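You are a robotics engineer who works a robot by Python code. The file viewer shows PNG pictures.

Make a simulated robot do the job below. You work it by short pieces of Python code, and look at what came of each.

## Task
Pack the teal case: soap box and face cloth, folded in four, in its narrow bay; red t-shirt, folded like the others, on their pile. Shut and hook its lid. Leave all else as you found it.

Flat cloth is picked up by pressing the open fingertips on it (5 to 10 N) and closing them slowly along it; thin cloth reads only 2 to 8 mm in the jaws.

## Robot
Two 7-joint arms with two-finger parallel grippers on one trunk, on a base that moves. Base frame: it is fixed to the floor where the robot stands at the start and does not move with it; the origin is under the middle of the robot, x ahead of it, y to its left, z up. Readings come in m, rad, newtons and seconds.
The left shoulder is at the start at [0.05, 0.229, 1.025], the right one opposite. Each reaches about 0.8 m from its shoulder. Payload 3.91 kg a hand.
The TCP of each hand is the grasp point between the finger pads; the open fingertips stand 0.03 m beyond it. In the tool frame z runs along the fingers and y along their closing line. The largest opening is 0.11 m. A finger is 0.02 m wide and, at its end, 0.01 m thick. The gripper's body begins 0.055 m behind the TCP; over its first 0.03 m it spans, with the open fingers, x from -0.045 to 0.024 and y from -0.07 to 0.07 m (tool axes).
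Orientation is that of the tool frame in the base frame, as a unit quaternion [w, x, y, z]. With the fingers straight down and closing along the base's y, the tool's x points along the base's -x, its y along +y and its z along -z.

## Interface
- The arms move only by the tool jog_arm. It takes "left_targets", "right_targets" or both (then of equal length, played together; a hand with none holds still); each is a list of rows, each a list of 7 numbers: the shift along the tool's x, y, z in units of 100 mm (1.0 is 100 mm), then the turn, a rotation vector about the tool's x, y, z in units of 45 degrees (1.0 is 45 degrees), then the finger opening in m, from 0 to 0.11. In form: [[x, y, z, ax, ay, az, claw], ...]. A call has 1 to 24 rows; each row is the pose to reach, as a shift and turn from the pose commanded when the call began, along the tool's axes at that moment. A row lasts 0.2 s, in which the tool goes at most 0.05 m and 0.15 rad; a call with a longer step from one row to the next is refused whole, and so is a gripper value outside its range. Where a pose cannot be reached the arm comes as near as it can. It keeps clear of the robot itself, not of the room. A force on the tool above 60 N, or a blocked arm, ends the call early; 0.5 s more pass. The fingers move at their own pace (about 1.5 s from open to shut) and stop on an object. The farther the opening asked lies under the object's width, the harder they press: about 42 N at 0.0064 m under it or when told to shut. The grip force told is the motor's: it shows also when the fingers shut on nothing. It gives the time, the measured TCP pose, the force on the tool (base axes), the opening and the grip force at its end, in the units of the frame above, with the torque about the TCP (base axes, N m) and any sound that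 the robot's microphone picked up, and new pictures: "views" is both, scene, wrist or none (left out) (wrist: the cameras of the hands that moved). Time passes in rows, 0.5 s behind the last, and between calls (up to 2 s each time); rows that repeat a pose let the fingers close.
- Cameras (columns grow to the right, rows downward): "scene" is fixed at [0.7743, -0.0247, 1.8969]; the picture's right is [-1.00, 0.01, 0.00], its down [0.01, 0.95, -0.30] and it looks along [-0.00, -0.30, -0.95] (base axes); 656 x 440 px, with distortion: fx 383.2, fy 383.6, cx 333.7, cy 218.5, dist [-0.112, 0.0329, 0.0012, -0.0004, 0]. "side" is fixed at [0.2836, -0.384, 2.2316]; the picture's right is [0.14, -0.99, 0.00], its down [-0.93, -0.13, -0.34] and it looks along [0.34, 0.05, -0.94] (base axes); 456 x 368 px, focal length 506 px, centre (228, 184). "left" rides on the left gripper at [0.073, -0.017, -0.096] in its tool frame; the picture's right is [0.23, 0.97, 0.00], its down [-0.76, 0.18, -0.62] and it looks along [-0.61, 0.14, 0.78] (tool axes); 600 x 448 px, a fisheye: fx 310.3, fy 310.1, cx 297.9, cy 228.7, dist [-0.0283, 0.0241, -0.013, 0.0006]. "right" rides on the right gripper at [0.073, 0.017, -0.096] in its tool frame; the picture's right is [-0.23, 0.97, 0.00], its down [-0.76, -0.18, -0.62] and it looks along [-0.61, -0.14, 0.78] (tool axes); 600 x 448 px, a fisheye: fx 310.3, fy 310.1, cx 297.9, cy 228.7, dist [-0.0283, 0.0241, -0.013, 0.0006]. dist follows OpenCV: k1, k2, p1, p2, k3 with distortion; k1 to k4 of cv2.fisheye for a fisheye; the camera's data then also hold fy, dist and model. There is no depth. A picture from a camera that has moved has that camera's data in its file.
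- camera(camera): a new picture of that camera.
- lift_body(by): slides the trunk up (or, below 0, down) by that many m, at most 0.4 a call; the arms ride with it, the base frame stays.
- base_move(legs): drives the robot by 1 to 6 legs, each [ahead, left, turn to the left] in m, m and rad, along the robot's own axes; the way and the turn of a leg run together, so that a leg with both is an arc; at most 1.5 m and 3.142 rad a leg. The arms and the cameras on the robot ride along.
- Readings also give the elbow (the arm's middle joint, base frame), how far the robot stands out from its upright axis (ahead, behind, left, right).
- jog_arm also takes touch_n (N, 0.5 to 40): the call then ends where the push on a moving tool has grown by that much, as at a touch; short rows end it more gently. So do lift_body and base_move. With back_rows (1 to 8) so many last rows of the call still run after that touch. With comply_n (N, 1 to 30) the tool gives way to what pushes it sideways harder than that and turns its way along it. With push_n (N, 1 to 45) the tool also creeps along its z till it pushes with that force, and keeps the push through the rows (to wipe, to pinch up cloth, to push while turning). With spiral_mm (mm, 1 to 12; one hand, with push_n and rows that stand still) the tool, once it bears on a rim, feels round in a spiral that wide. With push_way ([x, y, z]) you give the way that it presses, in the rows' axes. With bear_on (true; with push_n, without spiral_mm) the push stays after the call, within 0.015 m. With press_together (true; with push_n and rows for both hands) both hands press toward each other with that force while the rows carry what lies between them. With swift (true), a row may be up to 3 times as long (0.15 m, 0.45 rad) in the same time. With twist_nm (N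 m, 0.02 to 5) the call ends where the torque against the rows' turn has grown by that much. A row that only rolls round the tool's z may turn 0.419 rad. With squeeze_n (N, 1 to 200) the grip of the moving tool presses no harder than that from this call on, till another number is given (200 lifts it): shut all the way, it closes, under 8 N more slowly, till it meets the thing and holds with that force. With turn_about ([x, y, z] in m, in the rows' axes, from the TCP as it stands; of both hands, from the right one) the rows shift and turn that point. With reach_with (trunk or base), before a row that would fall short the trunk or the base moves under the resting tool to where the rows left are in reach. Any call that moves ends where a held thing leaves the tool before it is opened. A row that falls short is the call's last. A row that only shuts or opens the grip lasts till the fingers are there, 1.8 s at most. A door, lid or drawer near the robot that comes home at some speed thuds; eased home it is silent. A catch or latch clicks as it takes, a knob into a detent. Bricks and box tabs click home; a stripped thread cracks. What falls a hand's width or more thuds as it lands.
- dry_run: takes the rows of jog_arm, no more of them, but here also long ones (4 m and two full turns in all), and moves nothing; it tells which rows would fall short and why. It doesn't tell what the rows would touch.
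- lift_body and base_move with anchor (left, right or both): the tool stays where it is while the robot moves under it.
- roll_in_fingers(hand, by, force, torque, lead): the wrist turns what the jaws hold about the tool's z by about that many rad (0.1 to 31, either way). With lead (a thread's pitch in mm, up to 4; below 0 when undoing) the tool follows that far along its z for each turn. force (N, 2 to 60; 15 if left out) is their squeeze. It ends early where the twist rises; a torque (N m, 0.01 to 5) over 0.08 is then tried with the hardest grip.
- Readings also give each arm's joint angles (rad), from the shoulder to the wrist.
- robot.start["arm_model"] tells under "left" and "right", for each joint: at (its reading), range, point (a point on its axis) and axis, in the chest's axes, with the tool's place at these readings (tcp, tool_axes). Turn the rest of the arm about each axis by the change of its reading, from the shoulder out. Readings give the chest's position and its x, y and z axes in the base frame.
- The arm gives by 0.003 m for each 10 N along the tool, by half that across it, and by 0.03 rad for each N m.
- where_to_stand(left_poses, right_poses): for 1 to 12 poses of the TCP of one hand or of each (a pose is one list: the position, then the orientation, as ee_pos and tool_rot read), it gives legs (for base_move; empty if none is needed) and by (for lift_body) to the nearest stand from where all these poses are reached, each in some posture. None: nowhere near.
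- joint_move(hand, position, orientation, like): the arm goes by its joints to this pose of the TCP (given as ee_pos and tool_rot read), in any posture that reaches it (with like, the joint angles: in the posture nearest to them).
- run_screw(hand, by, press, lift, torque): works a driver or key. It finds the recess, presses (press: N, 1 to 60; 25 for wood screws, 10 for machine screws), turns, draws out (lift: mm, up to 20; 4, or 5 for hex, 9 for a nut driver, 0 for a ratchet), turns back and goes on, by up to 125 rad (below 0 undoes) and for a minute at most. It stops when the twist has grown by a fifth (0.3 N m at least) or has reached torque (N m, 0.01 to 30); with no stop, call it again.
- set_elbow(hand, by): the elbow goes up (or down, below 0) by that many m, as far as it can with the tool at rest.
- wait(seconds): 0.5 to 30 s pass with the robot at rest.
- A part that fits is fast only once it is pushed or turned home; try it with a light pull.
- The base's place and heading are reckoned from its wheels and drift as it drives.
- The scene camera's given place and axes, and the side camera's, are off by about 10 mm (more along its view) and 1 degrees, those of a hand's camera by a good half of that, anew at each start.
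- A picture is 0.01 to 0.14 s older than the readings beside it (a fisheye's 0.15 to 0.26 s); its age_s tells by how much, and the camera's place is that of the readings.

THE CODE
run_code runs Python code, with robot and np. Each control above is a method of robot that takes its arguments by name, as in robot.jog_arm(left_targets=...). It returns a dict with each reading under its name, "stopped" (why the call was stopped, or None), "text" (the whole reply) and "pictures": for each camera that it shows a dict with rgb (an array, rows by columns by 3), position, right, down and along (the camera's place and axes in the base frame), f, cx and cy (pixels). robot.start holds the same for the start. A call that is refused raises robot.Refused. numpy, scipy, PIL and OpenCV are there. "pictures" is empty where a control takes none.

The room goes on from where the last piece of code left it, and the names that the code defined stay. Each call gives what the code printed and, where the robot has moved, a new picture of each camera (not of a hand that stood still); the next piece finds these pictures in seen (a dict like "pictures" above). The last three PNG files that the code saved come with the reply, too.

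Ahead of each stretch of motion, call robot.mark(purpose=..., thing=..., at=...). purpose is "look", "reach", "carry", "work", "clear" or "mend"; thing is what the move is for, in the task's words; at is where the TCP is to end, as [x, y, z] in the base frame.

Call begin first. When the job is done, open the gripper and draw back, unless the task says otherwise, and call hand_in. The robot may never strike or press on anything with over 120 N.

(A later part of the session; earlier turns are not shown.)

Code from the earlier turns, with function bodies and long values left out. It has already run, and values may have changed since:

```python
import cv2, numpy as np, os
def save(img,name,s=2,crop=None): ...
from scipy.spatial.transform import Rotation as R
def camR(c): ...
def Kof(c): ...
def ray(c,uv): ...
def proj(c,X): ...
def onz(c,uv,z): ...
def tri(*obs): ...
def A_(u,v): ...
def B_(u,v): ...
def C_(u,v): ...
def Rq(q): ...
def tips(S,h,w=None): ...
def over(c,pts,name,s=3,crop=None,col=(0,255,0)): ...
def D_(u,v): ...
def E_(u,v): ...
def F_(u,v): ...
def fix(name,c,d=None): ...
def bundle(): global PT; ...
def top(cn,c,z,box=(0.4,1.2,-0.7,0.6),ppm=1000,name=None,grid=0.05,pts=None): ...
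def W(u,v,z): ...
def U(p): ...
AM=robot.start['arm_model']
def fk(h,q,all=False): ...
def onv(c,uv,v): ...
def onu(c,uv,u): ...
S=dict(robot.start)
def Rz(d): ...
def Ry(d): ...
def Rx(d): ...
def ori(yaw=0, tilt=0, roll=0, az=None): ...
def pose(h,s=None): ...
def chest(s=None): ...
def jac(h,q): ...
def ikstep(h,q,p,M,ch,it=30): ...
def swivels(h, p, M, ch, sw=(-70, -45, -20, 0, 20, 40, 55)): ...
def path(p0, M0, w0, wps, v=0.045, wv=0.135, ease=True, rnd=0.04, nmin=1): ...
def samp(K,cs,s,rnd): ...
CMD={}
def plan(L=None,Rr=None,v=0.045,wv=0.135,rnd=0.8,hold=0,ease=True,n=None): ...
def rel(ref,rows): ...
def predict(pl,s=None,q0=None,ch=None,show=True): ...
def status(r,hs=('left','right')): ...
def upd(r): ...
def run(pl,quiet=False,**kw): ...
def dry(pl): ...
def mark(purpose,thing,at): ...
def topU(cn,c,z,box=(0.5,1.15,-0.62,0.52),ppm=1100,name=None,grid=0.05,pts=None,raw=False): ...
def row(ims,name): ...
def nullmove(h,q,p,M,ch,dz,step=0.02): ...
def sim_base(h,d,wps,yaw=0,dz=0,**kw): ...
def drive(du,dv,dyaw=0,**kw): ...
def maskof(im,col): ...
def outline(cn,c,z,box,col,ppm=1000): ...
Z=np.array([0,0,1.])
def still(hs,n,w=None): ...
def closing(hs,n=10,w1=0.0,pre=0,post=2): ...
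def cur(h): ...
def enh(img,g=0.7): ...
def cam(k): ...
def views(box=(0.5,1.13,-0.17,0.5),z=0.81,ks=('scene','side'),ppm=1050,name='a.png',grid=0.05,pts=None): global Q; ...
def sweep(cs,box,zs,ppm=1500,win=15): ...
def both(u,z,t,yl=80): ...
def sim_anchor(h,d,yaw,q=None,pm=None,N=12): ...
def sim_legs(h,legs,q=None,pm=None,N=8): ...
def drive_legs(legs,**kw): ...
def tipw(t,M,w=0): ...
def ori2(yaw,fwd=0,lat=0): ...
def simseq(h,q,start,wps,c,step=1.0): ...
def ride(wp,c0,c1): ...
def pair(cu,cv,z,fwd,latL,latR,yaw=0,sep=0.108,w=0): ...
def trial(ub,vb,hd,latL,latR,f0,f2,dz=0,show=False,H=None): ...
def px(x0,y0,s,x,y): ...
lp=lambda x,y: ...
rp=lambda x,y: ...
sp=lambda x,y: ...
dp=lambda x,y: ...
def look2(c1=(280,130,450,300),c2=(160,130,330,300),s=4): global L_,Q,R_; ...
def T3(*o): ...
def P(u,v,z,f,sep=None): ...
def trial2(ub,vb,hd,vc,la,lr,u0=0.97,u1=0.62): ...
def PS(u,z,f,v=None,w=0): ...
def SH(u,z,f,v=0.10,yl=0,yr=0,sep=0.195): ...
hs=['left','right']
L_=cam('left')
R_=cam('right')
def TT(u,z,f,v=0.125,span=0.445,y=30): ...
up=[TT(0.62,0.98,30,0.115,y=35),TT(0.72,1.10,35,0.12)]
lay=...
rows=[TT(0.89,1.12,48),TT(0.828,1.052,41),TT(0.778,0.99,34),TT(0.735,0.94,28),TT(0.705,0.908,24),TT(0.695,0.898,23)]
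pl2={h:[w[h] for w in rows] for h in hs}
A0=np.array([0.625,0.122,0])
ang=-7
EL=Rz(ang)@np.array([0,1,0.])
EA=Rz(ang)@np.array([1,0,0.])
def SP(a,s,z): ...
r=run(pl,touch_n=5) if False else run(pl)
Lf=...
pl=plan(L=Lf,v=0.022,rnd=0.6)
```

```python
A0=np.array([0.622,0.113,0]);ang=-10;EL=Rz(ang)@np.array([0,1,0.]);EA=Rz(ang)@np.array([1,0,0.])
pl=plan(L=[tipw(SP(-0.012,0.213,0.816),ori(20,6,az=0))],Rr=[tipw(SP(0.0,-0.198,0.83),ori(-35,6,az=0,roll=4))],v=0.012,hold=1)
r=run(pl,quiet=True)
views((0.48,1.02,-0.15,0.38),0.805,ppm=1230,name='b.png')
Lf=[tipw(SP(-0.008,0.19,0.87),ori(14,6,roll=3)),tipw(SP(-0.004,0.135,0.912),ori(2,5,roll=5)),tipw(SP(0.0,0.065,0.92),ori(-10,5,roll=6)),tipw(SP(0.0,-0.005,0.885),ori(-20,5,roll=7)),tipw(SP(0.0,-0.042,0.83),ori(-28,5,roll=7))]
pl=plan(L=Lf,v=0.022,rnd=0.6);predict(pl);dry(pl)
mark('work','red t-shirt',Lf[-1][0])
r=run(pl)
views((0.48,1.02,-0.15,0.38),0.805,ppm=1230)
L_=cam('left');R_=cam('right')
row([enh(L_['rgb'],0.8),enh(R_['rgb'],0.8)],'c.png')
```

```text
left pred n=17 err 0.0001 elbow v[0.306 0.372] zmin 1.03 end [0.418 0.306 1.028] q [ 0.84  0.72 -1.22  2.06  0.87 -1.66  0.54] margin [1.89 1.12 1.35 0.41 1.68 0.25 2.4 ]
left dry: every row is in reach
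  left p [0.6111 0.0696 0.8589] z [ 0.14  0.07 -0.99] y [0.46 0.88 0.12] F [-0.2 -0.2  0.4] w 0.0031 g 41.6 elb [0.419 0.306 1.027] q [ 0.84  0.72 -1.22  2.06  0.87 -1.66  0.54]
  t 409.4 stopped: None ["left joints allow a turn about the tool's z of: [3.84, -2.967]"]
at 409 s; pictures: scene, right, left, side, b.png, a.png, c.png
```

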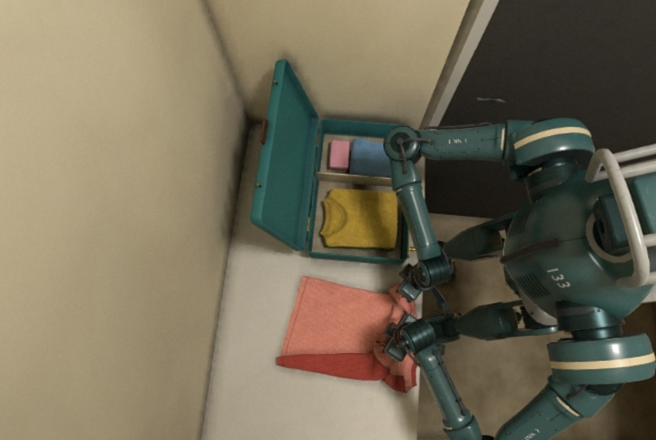

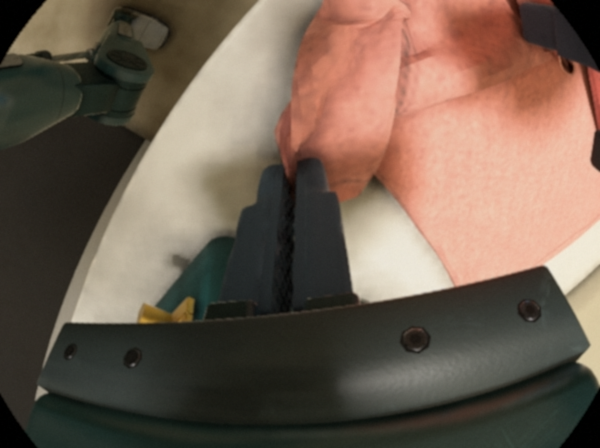

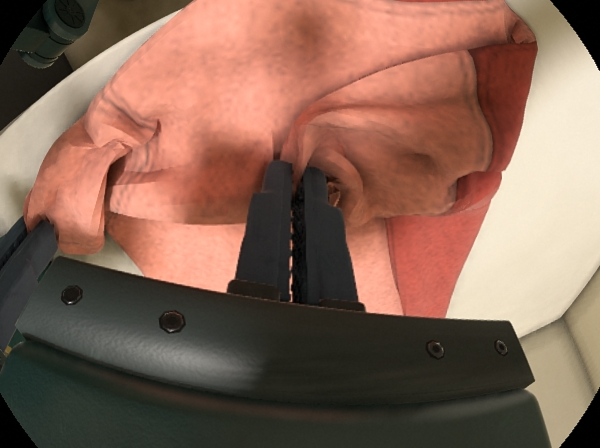

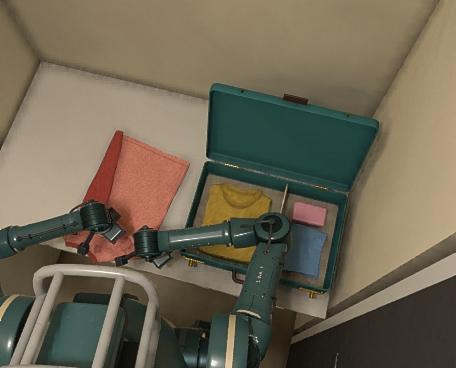

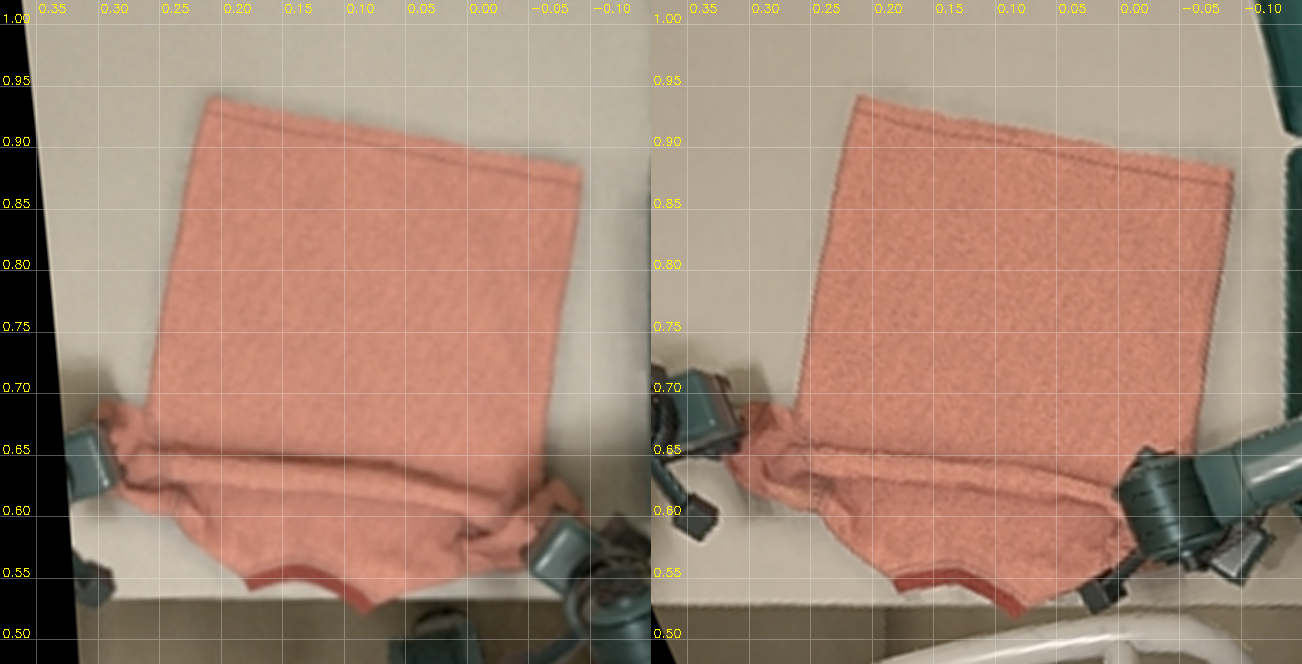

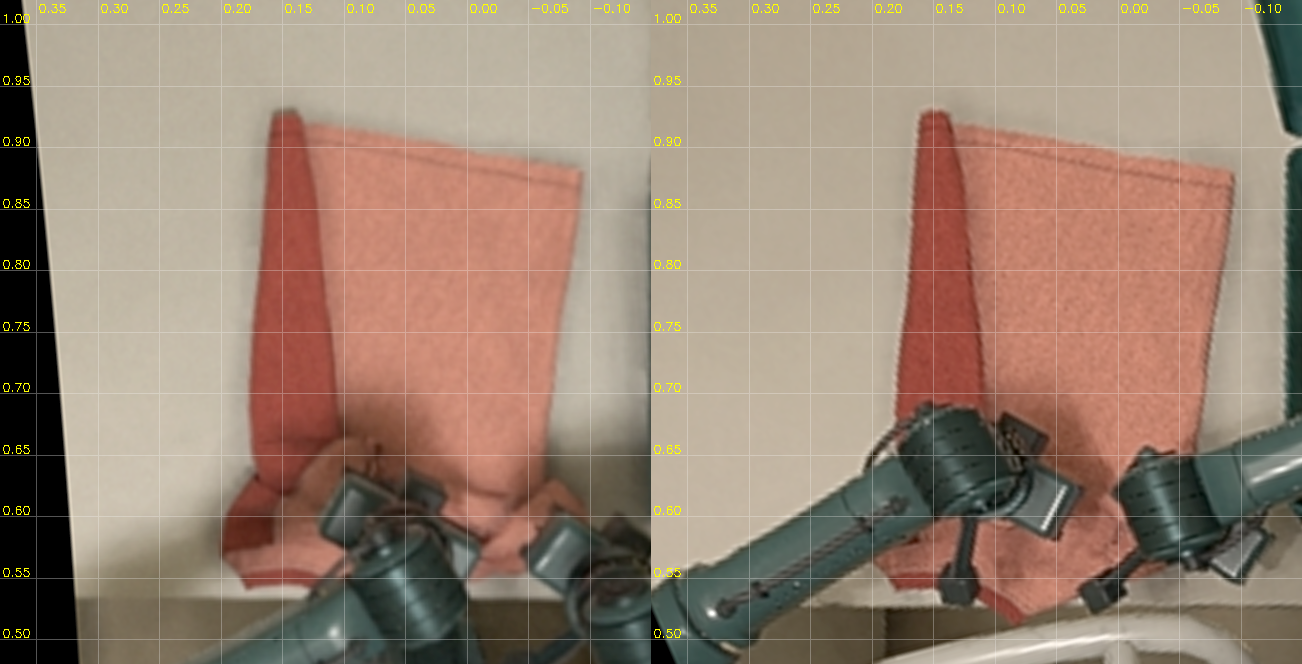

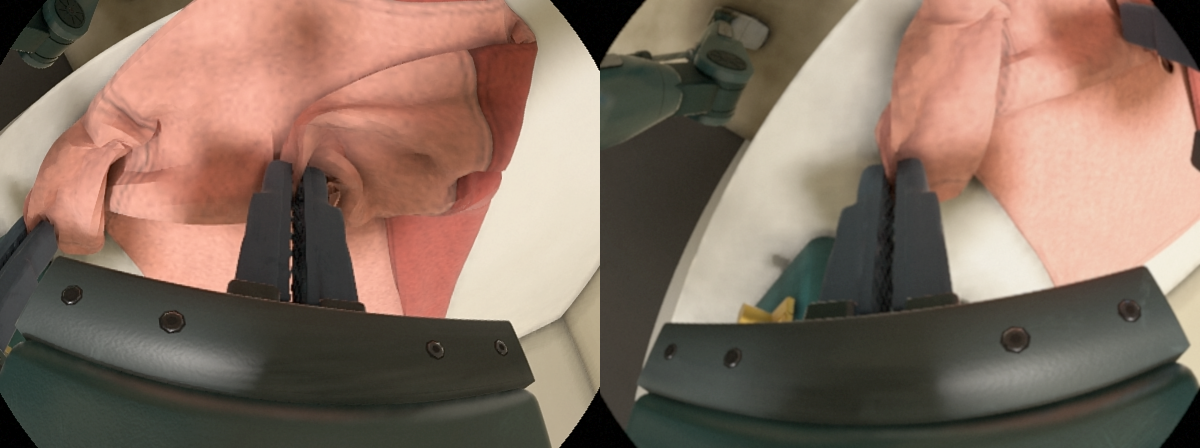

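```python
mark('clear','red t-shirt',(0.68,0.24,0.97))
w1=tipw(SP(0.002,-0.026,0.826),ori(-28,5,roll=7))
pl0=plan(L=[w1],v=0.012)
r=run(pl0,quiet=True)
p,M,_=cur('left')
r=run(plan(L=[(p+[0,-0.003,0.002],M,0.028)],n=2,ease=False),quiet=True)
pl=plan(L=[(p+[0,-0.008,0.05],M,0.034),tipw((0.68,0.25,0.95),ori(-10,5),0.036)],v=0.04);predict(pl)
r=run(pl)
views((0.48,1.02,-0.15,0.38),0.808,ppm=1230)
L_=cam('left');save(enh(L_['rgb'],0.8),'c.png',2)
Rf=[tipw(SP(0.0,-0.18,0.875),ori(-28,6,roll=0)),tipw(SP(0.0,-0.128,0.912),ori(-15,6,roll=3)),tipw(SP(0.0,-0.065,0.918),ori(0,6,roll=8)),tipw(SP(0.002,-0.005,0.888),ori(8,6,roll=10)),tipw(SP(0.004,0.02,0.84),ori(12,6,roll=10))]
pl=plan(Rr=Rf,v=0.022,rnd=0.6);predict(pl);dry(pl)
```

```text
left pred n=8 err 0.0000 elbow v[0.312 0.359] zmin 1.04 end [0.388 0.359 1.103] q [ 1.04  0.98 -0.91  1.72  1.29 -1.73  0.26] margin [1.93 1.15 1.38 0.42 1.57 0.28 2.49]
  left p [0.678  0.2508 0.9803] z [ 0.09 -0.01 -1.  ] y [0.18 0.98 0.  ] F [-0.4 -0.4  0.3] w 0.0372 g 0.0 elb [0.388 0.36  1.104] q [ 1.03  0.98 -0.91  1.72  1.28 -1.72  0.26]
  t 413.2 stopped: None ["left joints allow a turn about the tool's z of: [3.142, -2.793]"]
right pred n=15 err 0.0002 elbow v[-0.371 -0.207] zmin 1.10 end [ 0.601 -0.207  1.104] q [ 1.28 -0.3  -1.68  1.08 -1.88  1.23 -1.75] margin [1.54 0.1  0.83 0.56 0.8  0.43 1.25]
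right dry: every row is in reach
at 413 s; pictures: scene, left, side, a.png, c.png
```

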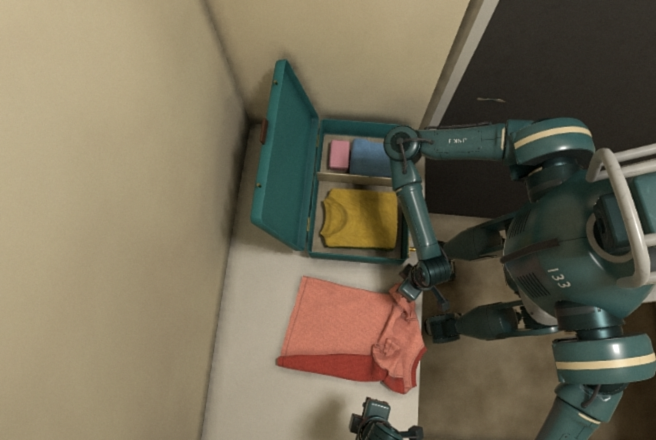

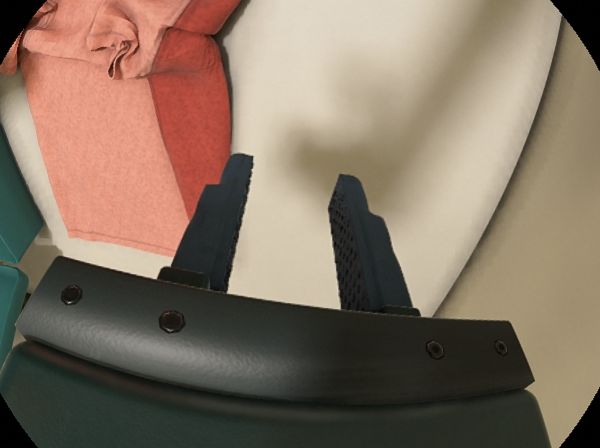

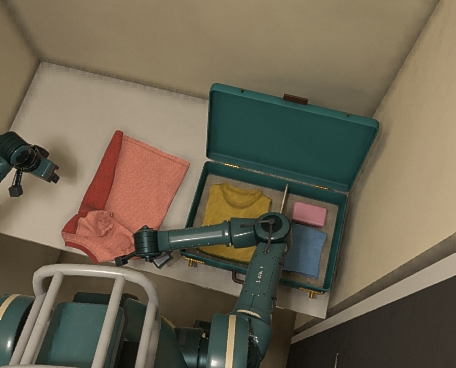

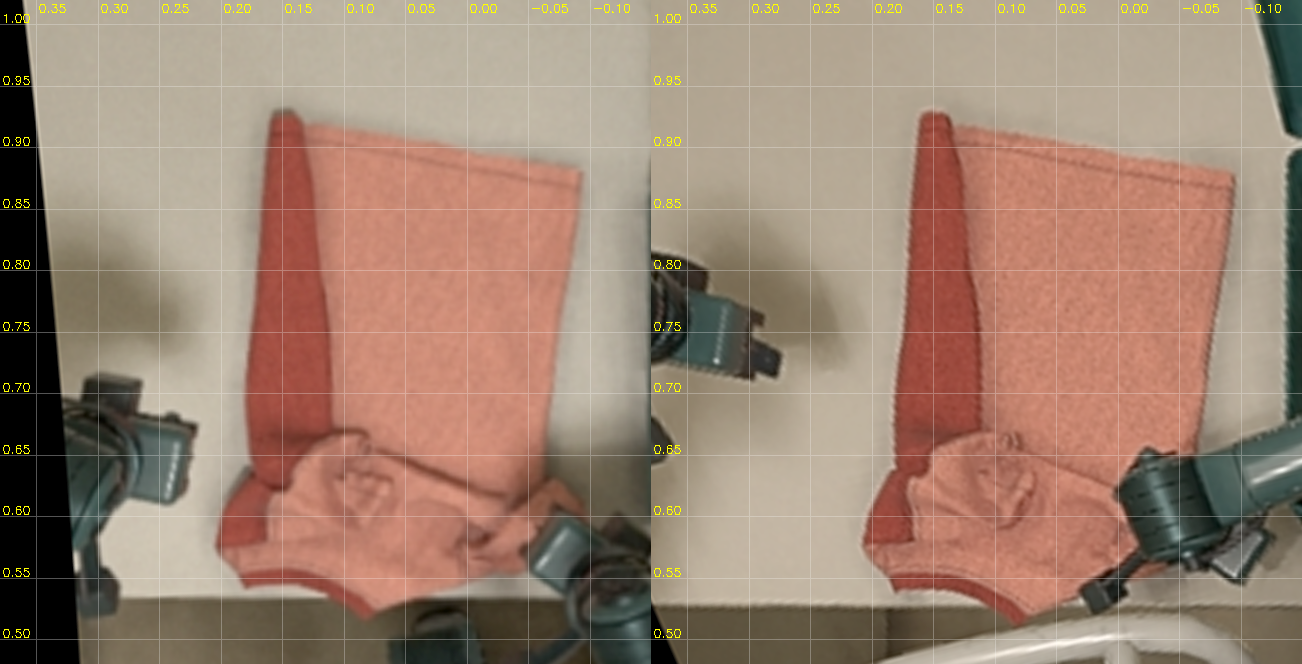

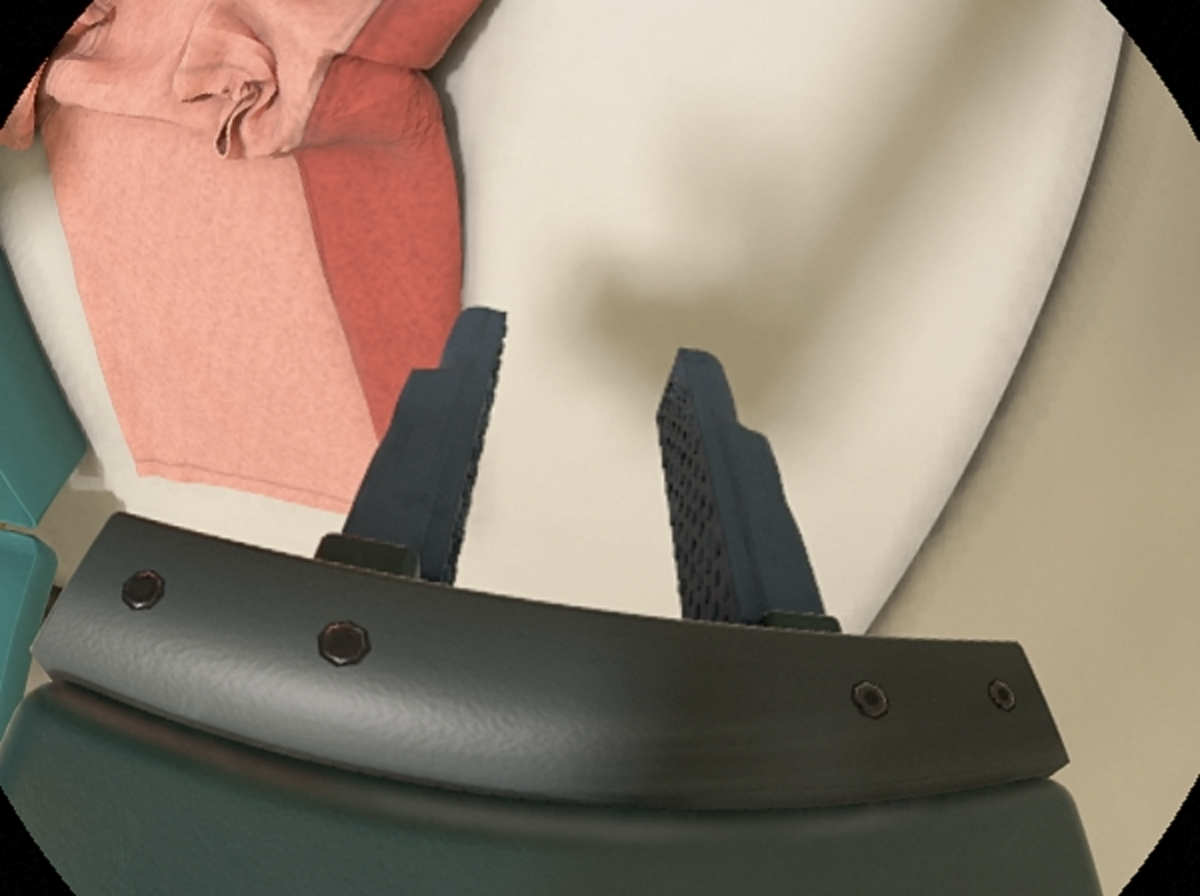

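```python
Rf=[tipw(SP(0.0,-0.182,0.872),ori(-28,6,roll=0)),tipw(SP(0.0,-0.135,0.905),ori(-15,6,roll=3)),tipw(SP(0.0,-0.075,0.912),ori(0,6,roll=8)),tipw(SP(0.004,-0.02,0.885),ori(8,6,roll=10)),tipw(SP(0.008,0.008,0.845),ori(12,6,roll=10))]
pl=plan(Rr=Rf,v=0.022,rnd=0.6);predict(pl)
mark('work','red t-shirt',Rf[-1][0])
r=run(pl)
views((0.48,1.02,-0.15,0.38),0.808,ppm=1230)
L_=cam('left');R_=cam('right')
row([enh(L_['rgb'],0.8),enh(R_['rgb'],0.8)],'c.png')
```

```text
right pred n=14 err 0.0002 elbow v[-0.371 -0.220] zmin 1.10 end [ 0.61  -0.22   1.106] q [ 1.3  -0.26 -1.68  1.15 -1.88  1.24 -1.73] margin [1.55 0.15 0.83 0.56 0.8  0.44 1.27]
  right p [0.6292 0.1134 0.8744] z [ 0.06  0.19 -0.98] y [-0.22  0.96  0.18] F [ 0.1 -0.2  0.7] w 0.0035 g 35.0 elb [ 0.611 -0.22   1.107] q [ 1.3  -0.25 -1.68  1.15 -1.87  1.24 -1.73]
  t 416.5 stopped: None ["right joints allow a turn about the tool's z of: [4.887, -1.222]"]
at 417 s; pictures: scene, right, side, a.png, c.png
```

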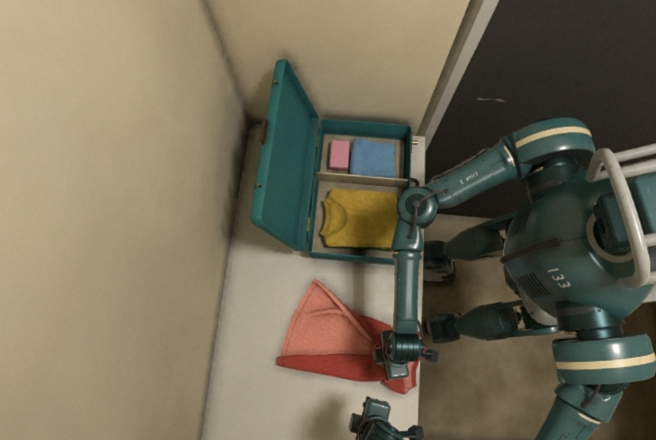

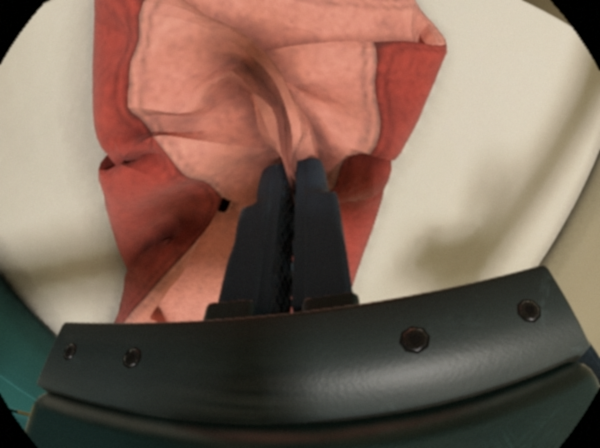

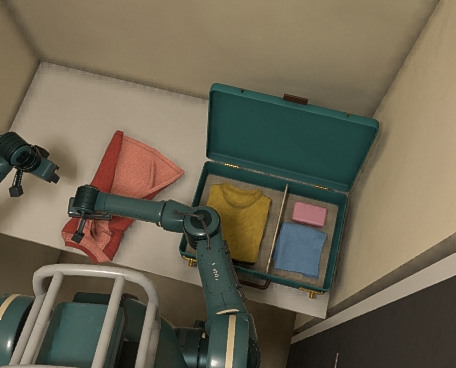

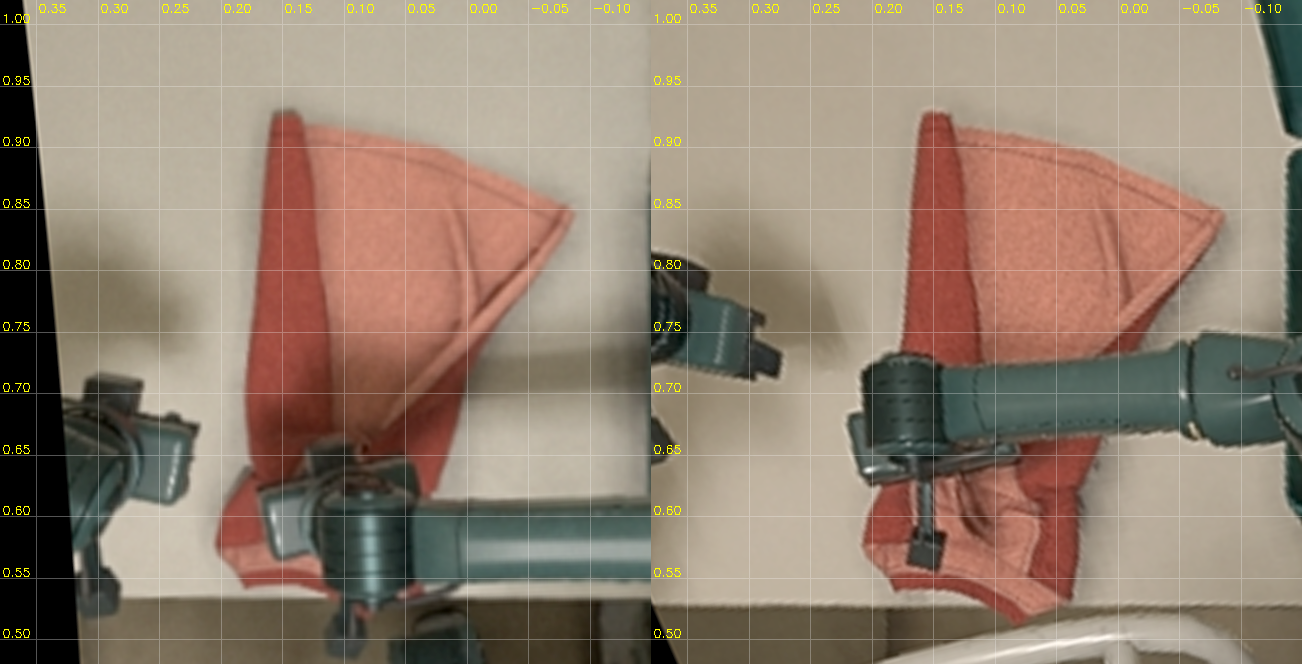

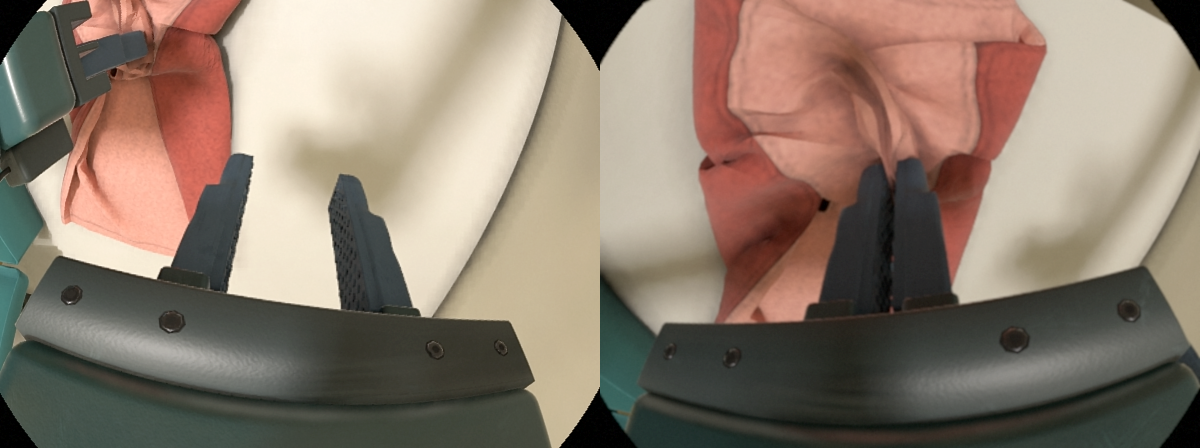

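```python
p,M,_=cur('right')
mark('reach','red t-shirt',(0.835,-0.066,0.87))
r=run(plan(Rr=[(p+[0,0.003,-0.010],M,0)],n=1,ease=False),quiet=True)
p,M,_=cur('right')
r=run(plan(Rr=[(p+[0,0.003,0.001],M,0.028)],n=2,ease=False),quiet=True)
Mc=ori(-5,12)
pl=plan(Rr=[(p+[0,0.008,0.05],M,0.032),tipw((0.74,0.02,0.92),ori(4,9,roll=4),0.034),tipw((0.828,-0.062,0.875),Mc,0.034),tipw((0.836,-0.064,0.845),Mc,0.034)],v=0.042);predict(pl)
r=run(pl)
views((0.48,1.02,-0.15,0.38),0.808,ppm=1230)
R_=cam('right')
row([enh(topU('right',R_,0.806,(0.76,0.92,-0.14,0.02),2800,grid=0.02),0.8),enh(R_['rgb'],0.8)],'c.png')
```

```text
right pred n=10 err 0.0000 elbow v[-0.321 -0.212] zmin 1.11 end [ 0.648 -0.317  1.126] q [ 1.37  0.08 -1.69  1.01 -1.88  1.29 -1.87] margin [1.5  0.12 0.88 0.98 0.99 0.61 1.13]
  right p [ 0.8293 -0.0638  0.8744] z [ 0.21 -0.02 -0.98] y [ 0.09  1.   -0.  ] F [0.2 0.2 1.1] w 0.0326 g 0.0 elb [ 0.648 -0.317  1.125] q [ 1.37  0.08 -1.68  1.02 -1.88  1.3  -1.87]
  t 421.1 stopped: None ["right joints allow a turn about the tool's z of: [5.061, -1.047]"]
at 421 s; pictures: scene, right, side, a.png, c.png
```

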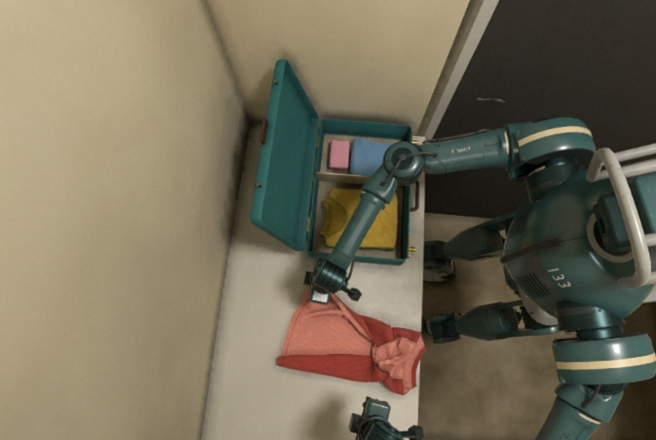

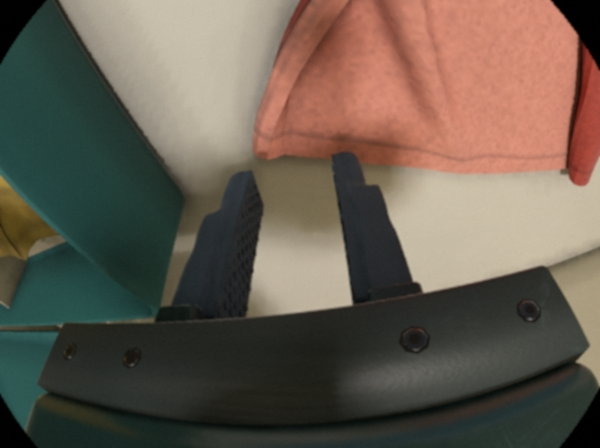

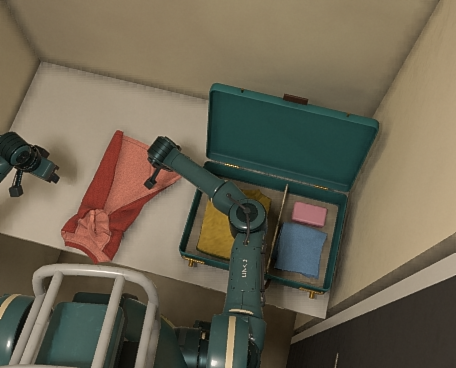

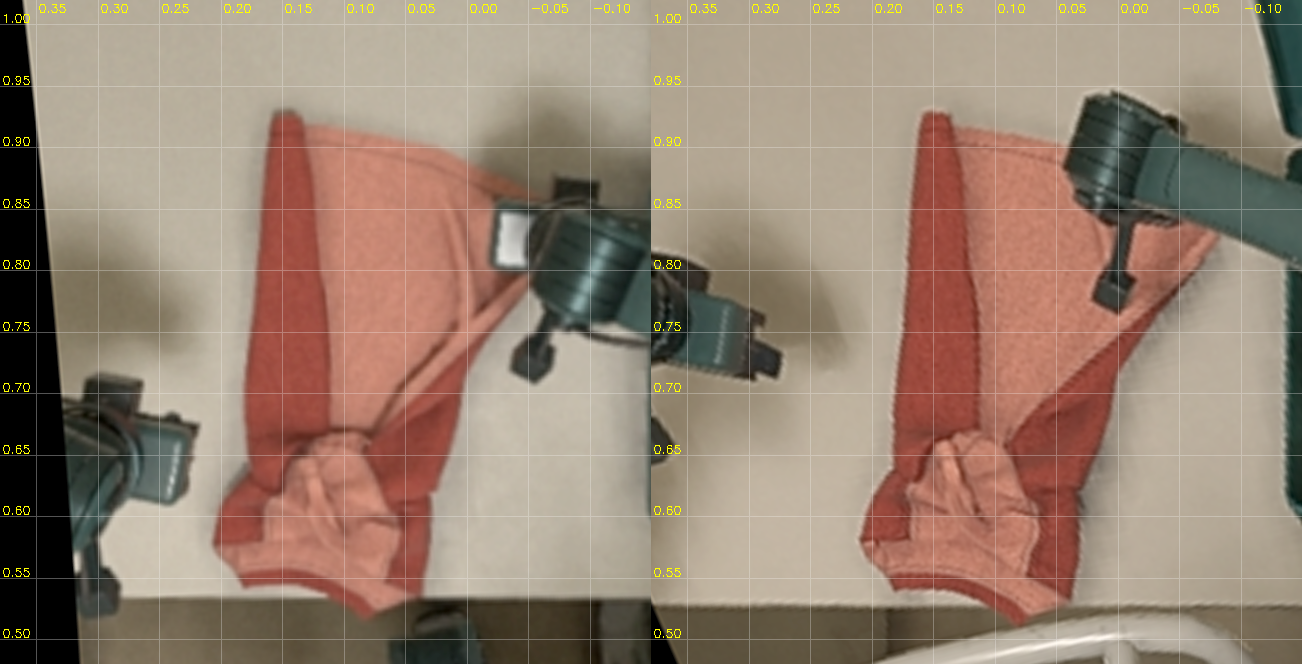

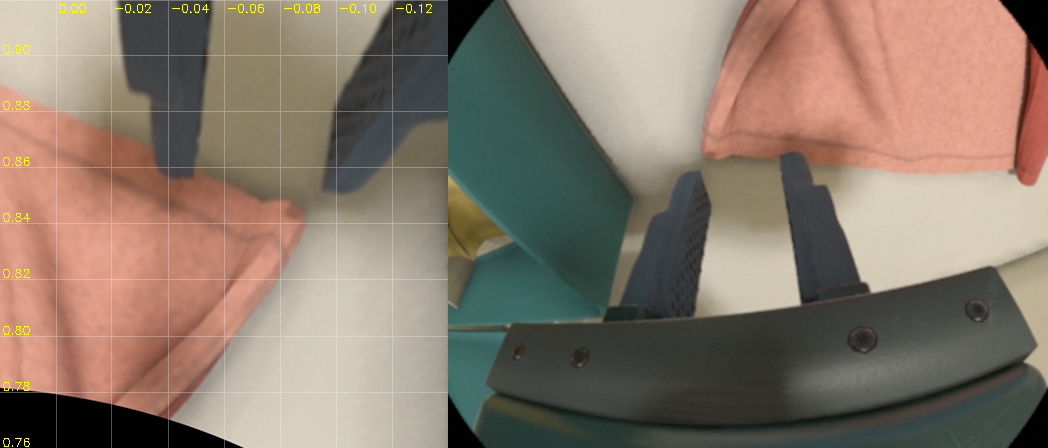

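```python
Mc=ori(-16,12)
r=run(plan(Rr=[tipw((0.835,-0.073,0.809),Mc,0.034)],v=0.018),quiet=True)
r=run(still(['right'],4),push_n=4,quiet=True)
r=run(closing(['right'],n=2,post=0),push_n=4)
Rf=[tipw((0.852,-0.072,0.828),ori(-14,13,roll=-2)),tipw((0.876,-0.045,0.852),ori(-10,15,roll=-6)),tipw((0.888,-0.005,0.85),ori(-8,17,roll=-10)),tipw((0.892,0.026,0.821),ori(-6,19,roll=-14))]
pl=plan(Rr=Rf,v=0.018,rnd=0.5);predict(pl);dry(pl)
mark('work','red t-shirt',Rf[-1][0])
r=run(pl)
views((0.48,1.02,-0.15,0.38),0.808,ppm=1230)
L_=cam('left');R_=cam('right')
row([enh(L_['rgb'],0.8),enh(R_['rgb'],0.8)],'c.png')
```

```text
right p [ 0.8299 -0.0716  0.8331] z [ 0.2  -0.05 -0.98] y [0.27 0.96 0.  ] F [-0.2  0.6  4.1] w 0.0024 g 27.8 elb [ 0.641 -0.308  1.103] q [ 1.3   0.04 -1.7   0.92 -1.92  1.25 -1.71]
  t 425.3 stopped: None ["right joints allow a turn about the tool's z of: [4.887, -1.222]"]
right pred n=11 err 0.1205 elbow v[-0.303 -0.197] zmin 1.11 end [ 0.602 -0.208  1.107] q [ 1.27 -0.38 -1.79  0.05 -1.95  1.3  -2.09] margin [1.61 0.02 0.77 0.02 0.91 0.69 0.8 ]
right dry: right hand would fall short: row 6, 7, 8, 9, 10, 11 (row 6: joint 2 at its end (1 is at the shoulder); short by 0.01 m and 0.017 rad; no clear posture reaches the last pose from here; it does with the base 0.071 m ahead and 0.071 to the left and the trunk moved by -0.15; with reach_with the robot looks for a place from which the rows are in reach)
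  right p [ 0.8694 -0.0354  0.8803] z [ 0.23 -0.16 -0.96] y [ 0.2   0.97 -0.11] F [0.2 0.2 0.9] w 0.0024 g 27.5 elb [ 0.59  -0.181  1.124] q [ 1.35 -0.4  -1.68  0.12 -1.86  1.3  -2.18]
  t 427.1 stopped: None ['right hand out of reach, approached as far as the arm can: row 6 (row 6: joint 2 at its end (1 is at the shoulder); short by 0.01 m and 0.017 rad)', "right joints allow a turn about the tool's z of: [5.061, -0.873]"]
at 427 s; pictures: scene, right, side, a.png, c.png
```

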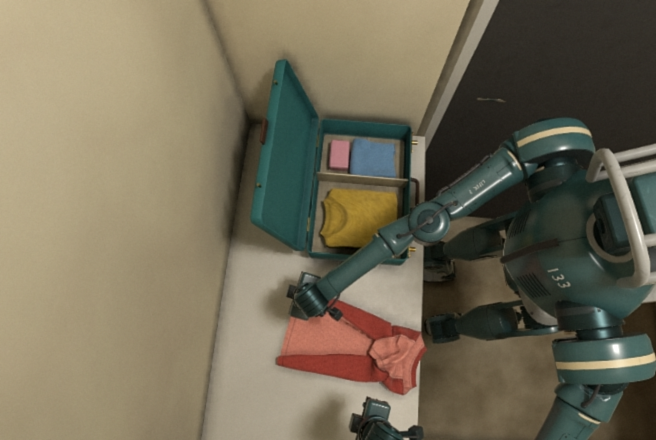

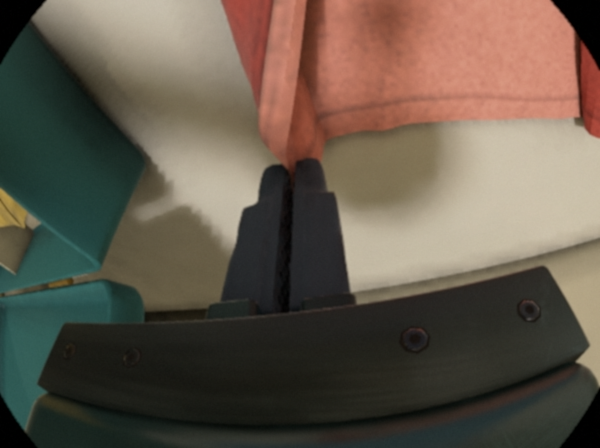

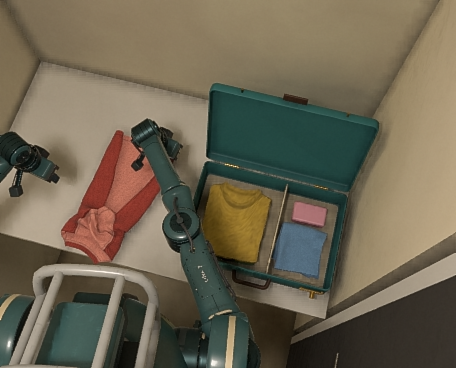

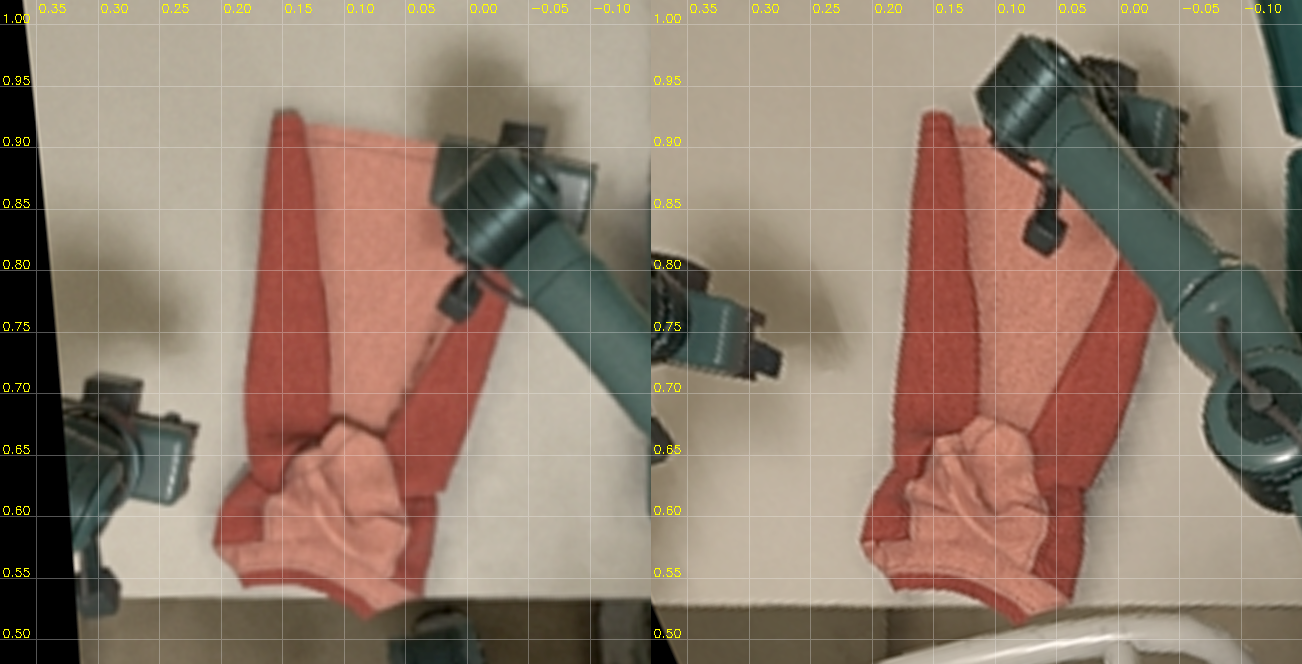

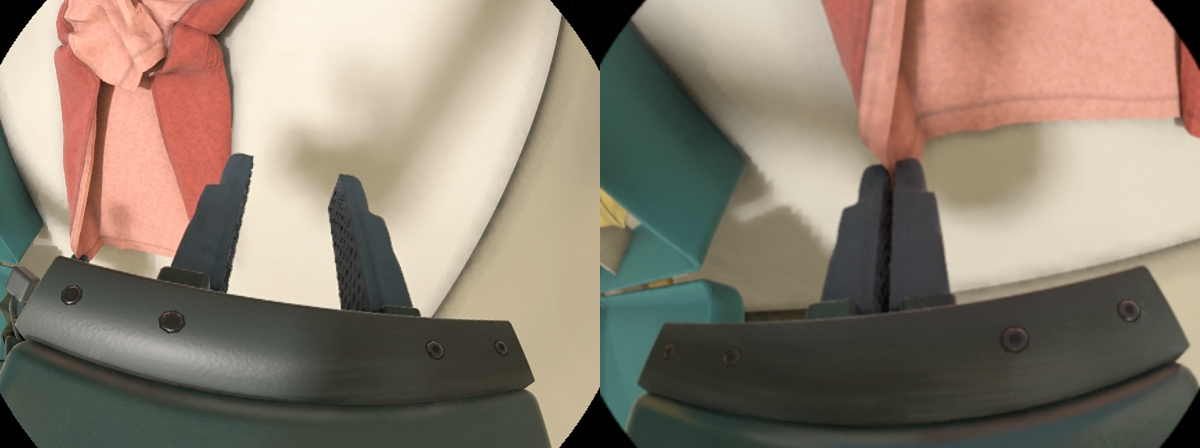

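```python
CMD['right']=(None,None,0.0)
q,c=sim_legs('right',[(0.095,0.02,0)])
Rf=[tipw((0.888,-0.005,0.85),ori(-8,15,roll=-10)),tipw((0.892,0.028,0.821),ori(-6,15,roll=-14))]
q1,E,e,m=simseq('right',q,cur('right'),Rf,c);print(e,m.round(2))
if e<0.002:
    mark('work','red t-shirt',Rf[-1][0])
    r=drive(0.095,0.02,0,anchor='right')
    pl=plan(Rr=Rf,v=0.018,rnd=0.5);q=predict(pl)
    if not r['stopped'] and q['right'][3]>0.3: r=run(pl)
    views((0.48,1.02,-0.15,0.38),0.808,ppm=1230)
    L_=cam('left');R_=cam('right')
    row([enh(L_['rgb'],0.8),enh(R_['rgb'],0.8)],'c.png')
```

```text
right anchor err 0.5901 elbow v[-0.186 -0.166] [ 0.691 -0.166  1.242] [ 1.76 -0.38 -1.39  0.05 -1.52  1.31 -2.98]
0.3461597132294696 [1.02 0.02 0.8  0.02 0.98 0.54 0.02]
at 427 s; pictures: none, as the robot has not moved
```

```python
def ikstep(h,q,p,M,ch,it=40):
    pc=ch[1].T@(p-ch[0]);Mc=ch[1].T@M;rg=np.array(AM[h]['range']);lo,hi=rg[:,0]+.02,rg[:,1]-.02;q=np.clip(np.array(q,float),lo,hi)
    for i in range(it):
        tcp,Rt,J,pts=jac(h,q);e=np.r_[pc-tcp,0.3*R.from_matrix(Mc@Rt.T).as_rotvec()];J=J*np.array([1,1,1,.3,.3,.3])[:,None]
        if np.abs(e).max()<2e-4:break
        free=np.ones(7,bool)
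        for _ in range(3):
            Jf=J*free;dq=Jf.T@np.linalg.solve(Jf@Jf.T+2e-4*np.eye(6),e)
            bad=free&(((q<=lo+1e-6)&(dq<0))|((q>=hi-1e-6)&(dq>0)))
            if not bad.any():break
            free&=~bad
        dq*=min(1,0.15/max(np.abs(dq).max(),1e-9));q=np.clip(q+dq,lo,hi)
    return q,np.abs(e).max(),ch[0]+pts@ch[1].T
for leg in[(0.095,0.02,0),(0.085,0.01,8),(0.08,0.0,12)]:
    q,c=sim_legs('right',[leg],N=16)
    q1,E,e,m=simseq('right',q,cur('right'),Rf,c);print(leg,round(e,4),m.round(2),q1.round(2))
    c0=chest();print('  left elbow',ride((U(S['left_elbow']),np.eye(3),0),c0,c)[0].round(3),'left hand',ride(cur('left'),c0,c)[0].round(3))
```

```text
right anchor err 0.0002 elbow v[-0.286 -0.213] [ 0.743 -0.286  1.131] [ 1.4   0.04 -1.74  1.19 -1.93  1.46 -1.56]
(0.095, 0.02, 0) 0.0044 [1.58 0.02 0.8  0.45 0.7  0.52 1.11] [ 1.24 -0.38 -1.57  0.48 -2.16  1.48 -1.89]
  left elbow [0.483 0.379 1.104] left hand [0.772 0.27  0.98 ]
right anchor err 0.0002 elbow v[-0.291 -0.216] [ 0.764 -0.291  1.134] [ 1.4   0.21 -1.73  1.3  -1.93  1.47 -1.48]
(0.085, 0.01, 8) 0.0001 [1.57 0.18 0.8  0.57 0.95 0.52 1.22] [ 1.32 -0.22 -1.77  0.6  -1.91  1.46 -1.78]
  left elbow [0.401 0.382 1.104] left hand [0.703 0.315 0.98 ]
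right anchor err 0.0002 elbow v[-0.292 -0.217] [ 0.773 -0.292  1.135] [ 1.41  0.28 -1.73  1.33 -1.93  1.47 -1.45]
(0.08, 0.0, 12) 0.0001 [1.57 0.27 0.8  0.63 0.95 0.52 1.27] [ 1.33 -0.13 -1.76  0.66 -1.91  1.47 -1.74]
  left elbow [0.36  0.375 1.104] left hand [0.665 0.329 0.98 ]
at 427 s; pictures: none, as the robot has not moved
```

```python
mark('work','red t-shirt',Rf[-1][0])
r=drive(0.10,0.01,5.5,anchor='right')
pl=plan(Rr=Rf,v=0.018,rnd=0.5);q=predict(pl);dry(pl)
if not r['stopped'] and q['right'][3]>0.3: r=run(pl)
views((0.48,1.02,-0.15,0.38),0.808,ppm=1230)
L_=cam('left');R_=cam('right')
row([enh(L_['rgb'],0.8),enh(R_['rgb'],0.8)],'c.png')
```

```text
base [ 0.259 -0.149  1.188] head 10.1 None
right pred n=6 err 0.0458 elbow v[-0.187 -0.186] zmin 1.11 end [ 0.589 -0.187  1.109] q [ 1.29 -0.38 -1.57  0.31 -2.12  1.31 -2.05] margin [1.62 0.02 0.94 0.14 0.75 0.68 0.86]
right dry: right hand would fall short: row 1, 2, 3, 4, 5, 6 (row 1: joint 2 at its end (1 is at the shoulder); short by 0.008 m and 0.017 rad; no clear posture reaches the last pose from here; it does with the base 0.2 m ahead and 0.0 to the left; with reach_with the robot looks for a place from which the rows are in reach)
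  right p [ 0.8696 -0.0356  0.8802] z [ 0.23 -0.16 -0.96] y [ 0.2   0.97 -0.11] F [0.1 0.3 1. ] w 0.0024 g 27.8 elb [ 0.59  -0.181  1.124] q [ 1.35 -0.4  -1.68  0.12 -1.86  1.3  -2.17]
  t 428.0 stopped: None ['right hand out of reach, approached as far as the arm can: row 1 (row 1: joint 2 at its end (1 is at the shoulder); short by 0.008 m and 0.017 rad)', "right joints allow a turn about the tool's z of: [5.061, -0.873]"]
at 428 s; pictures: scene, side, a.png, c.png
```

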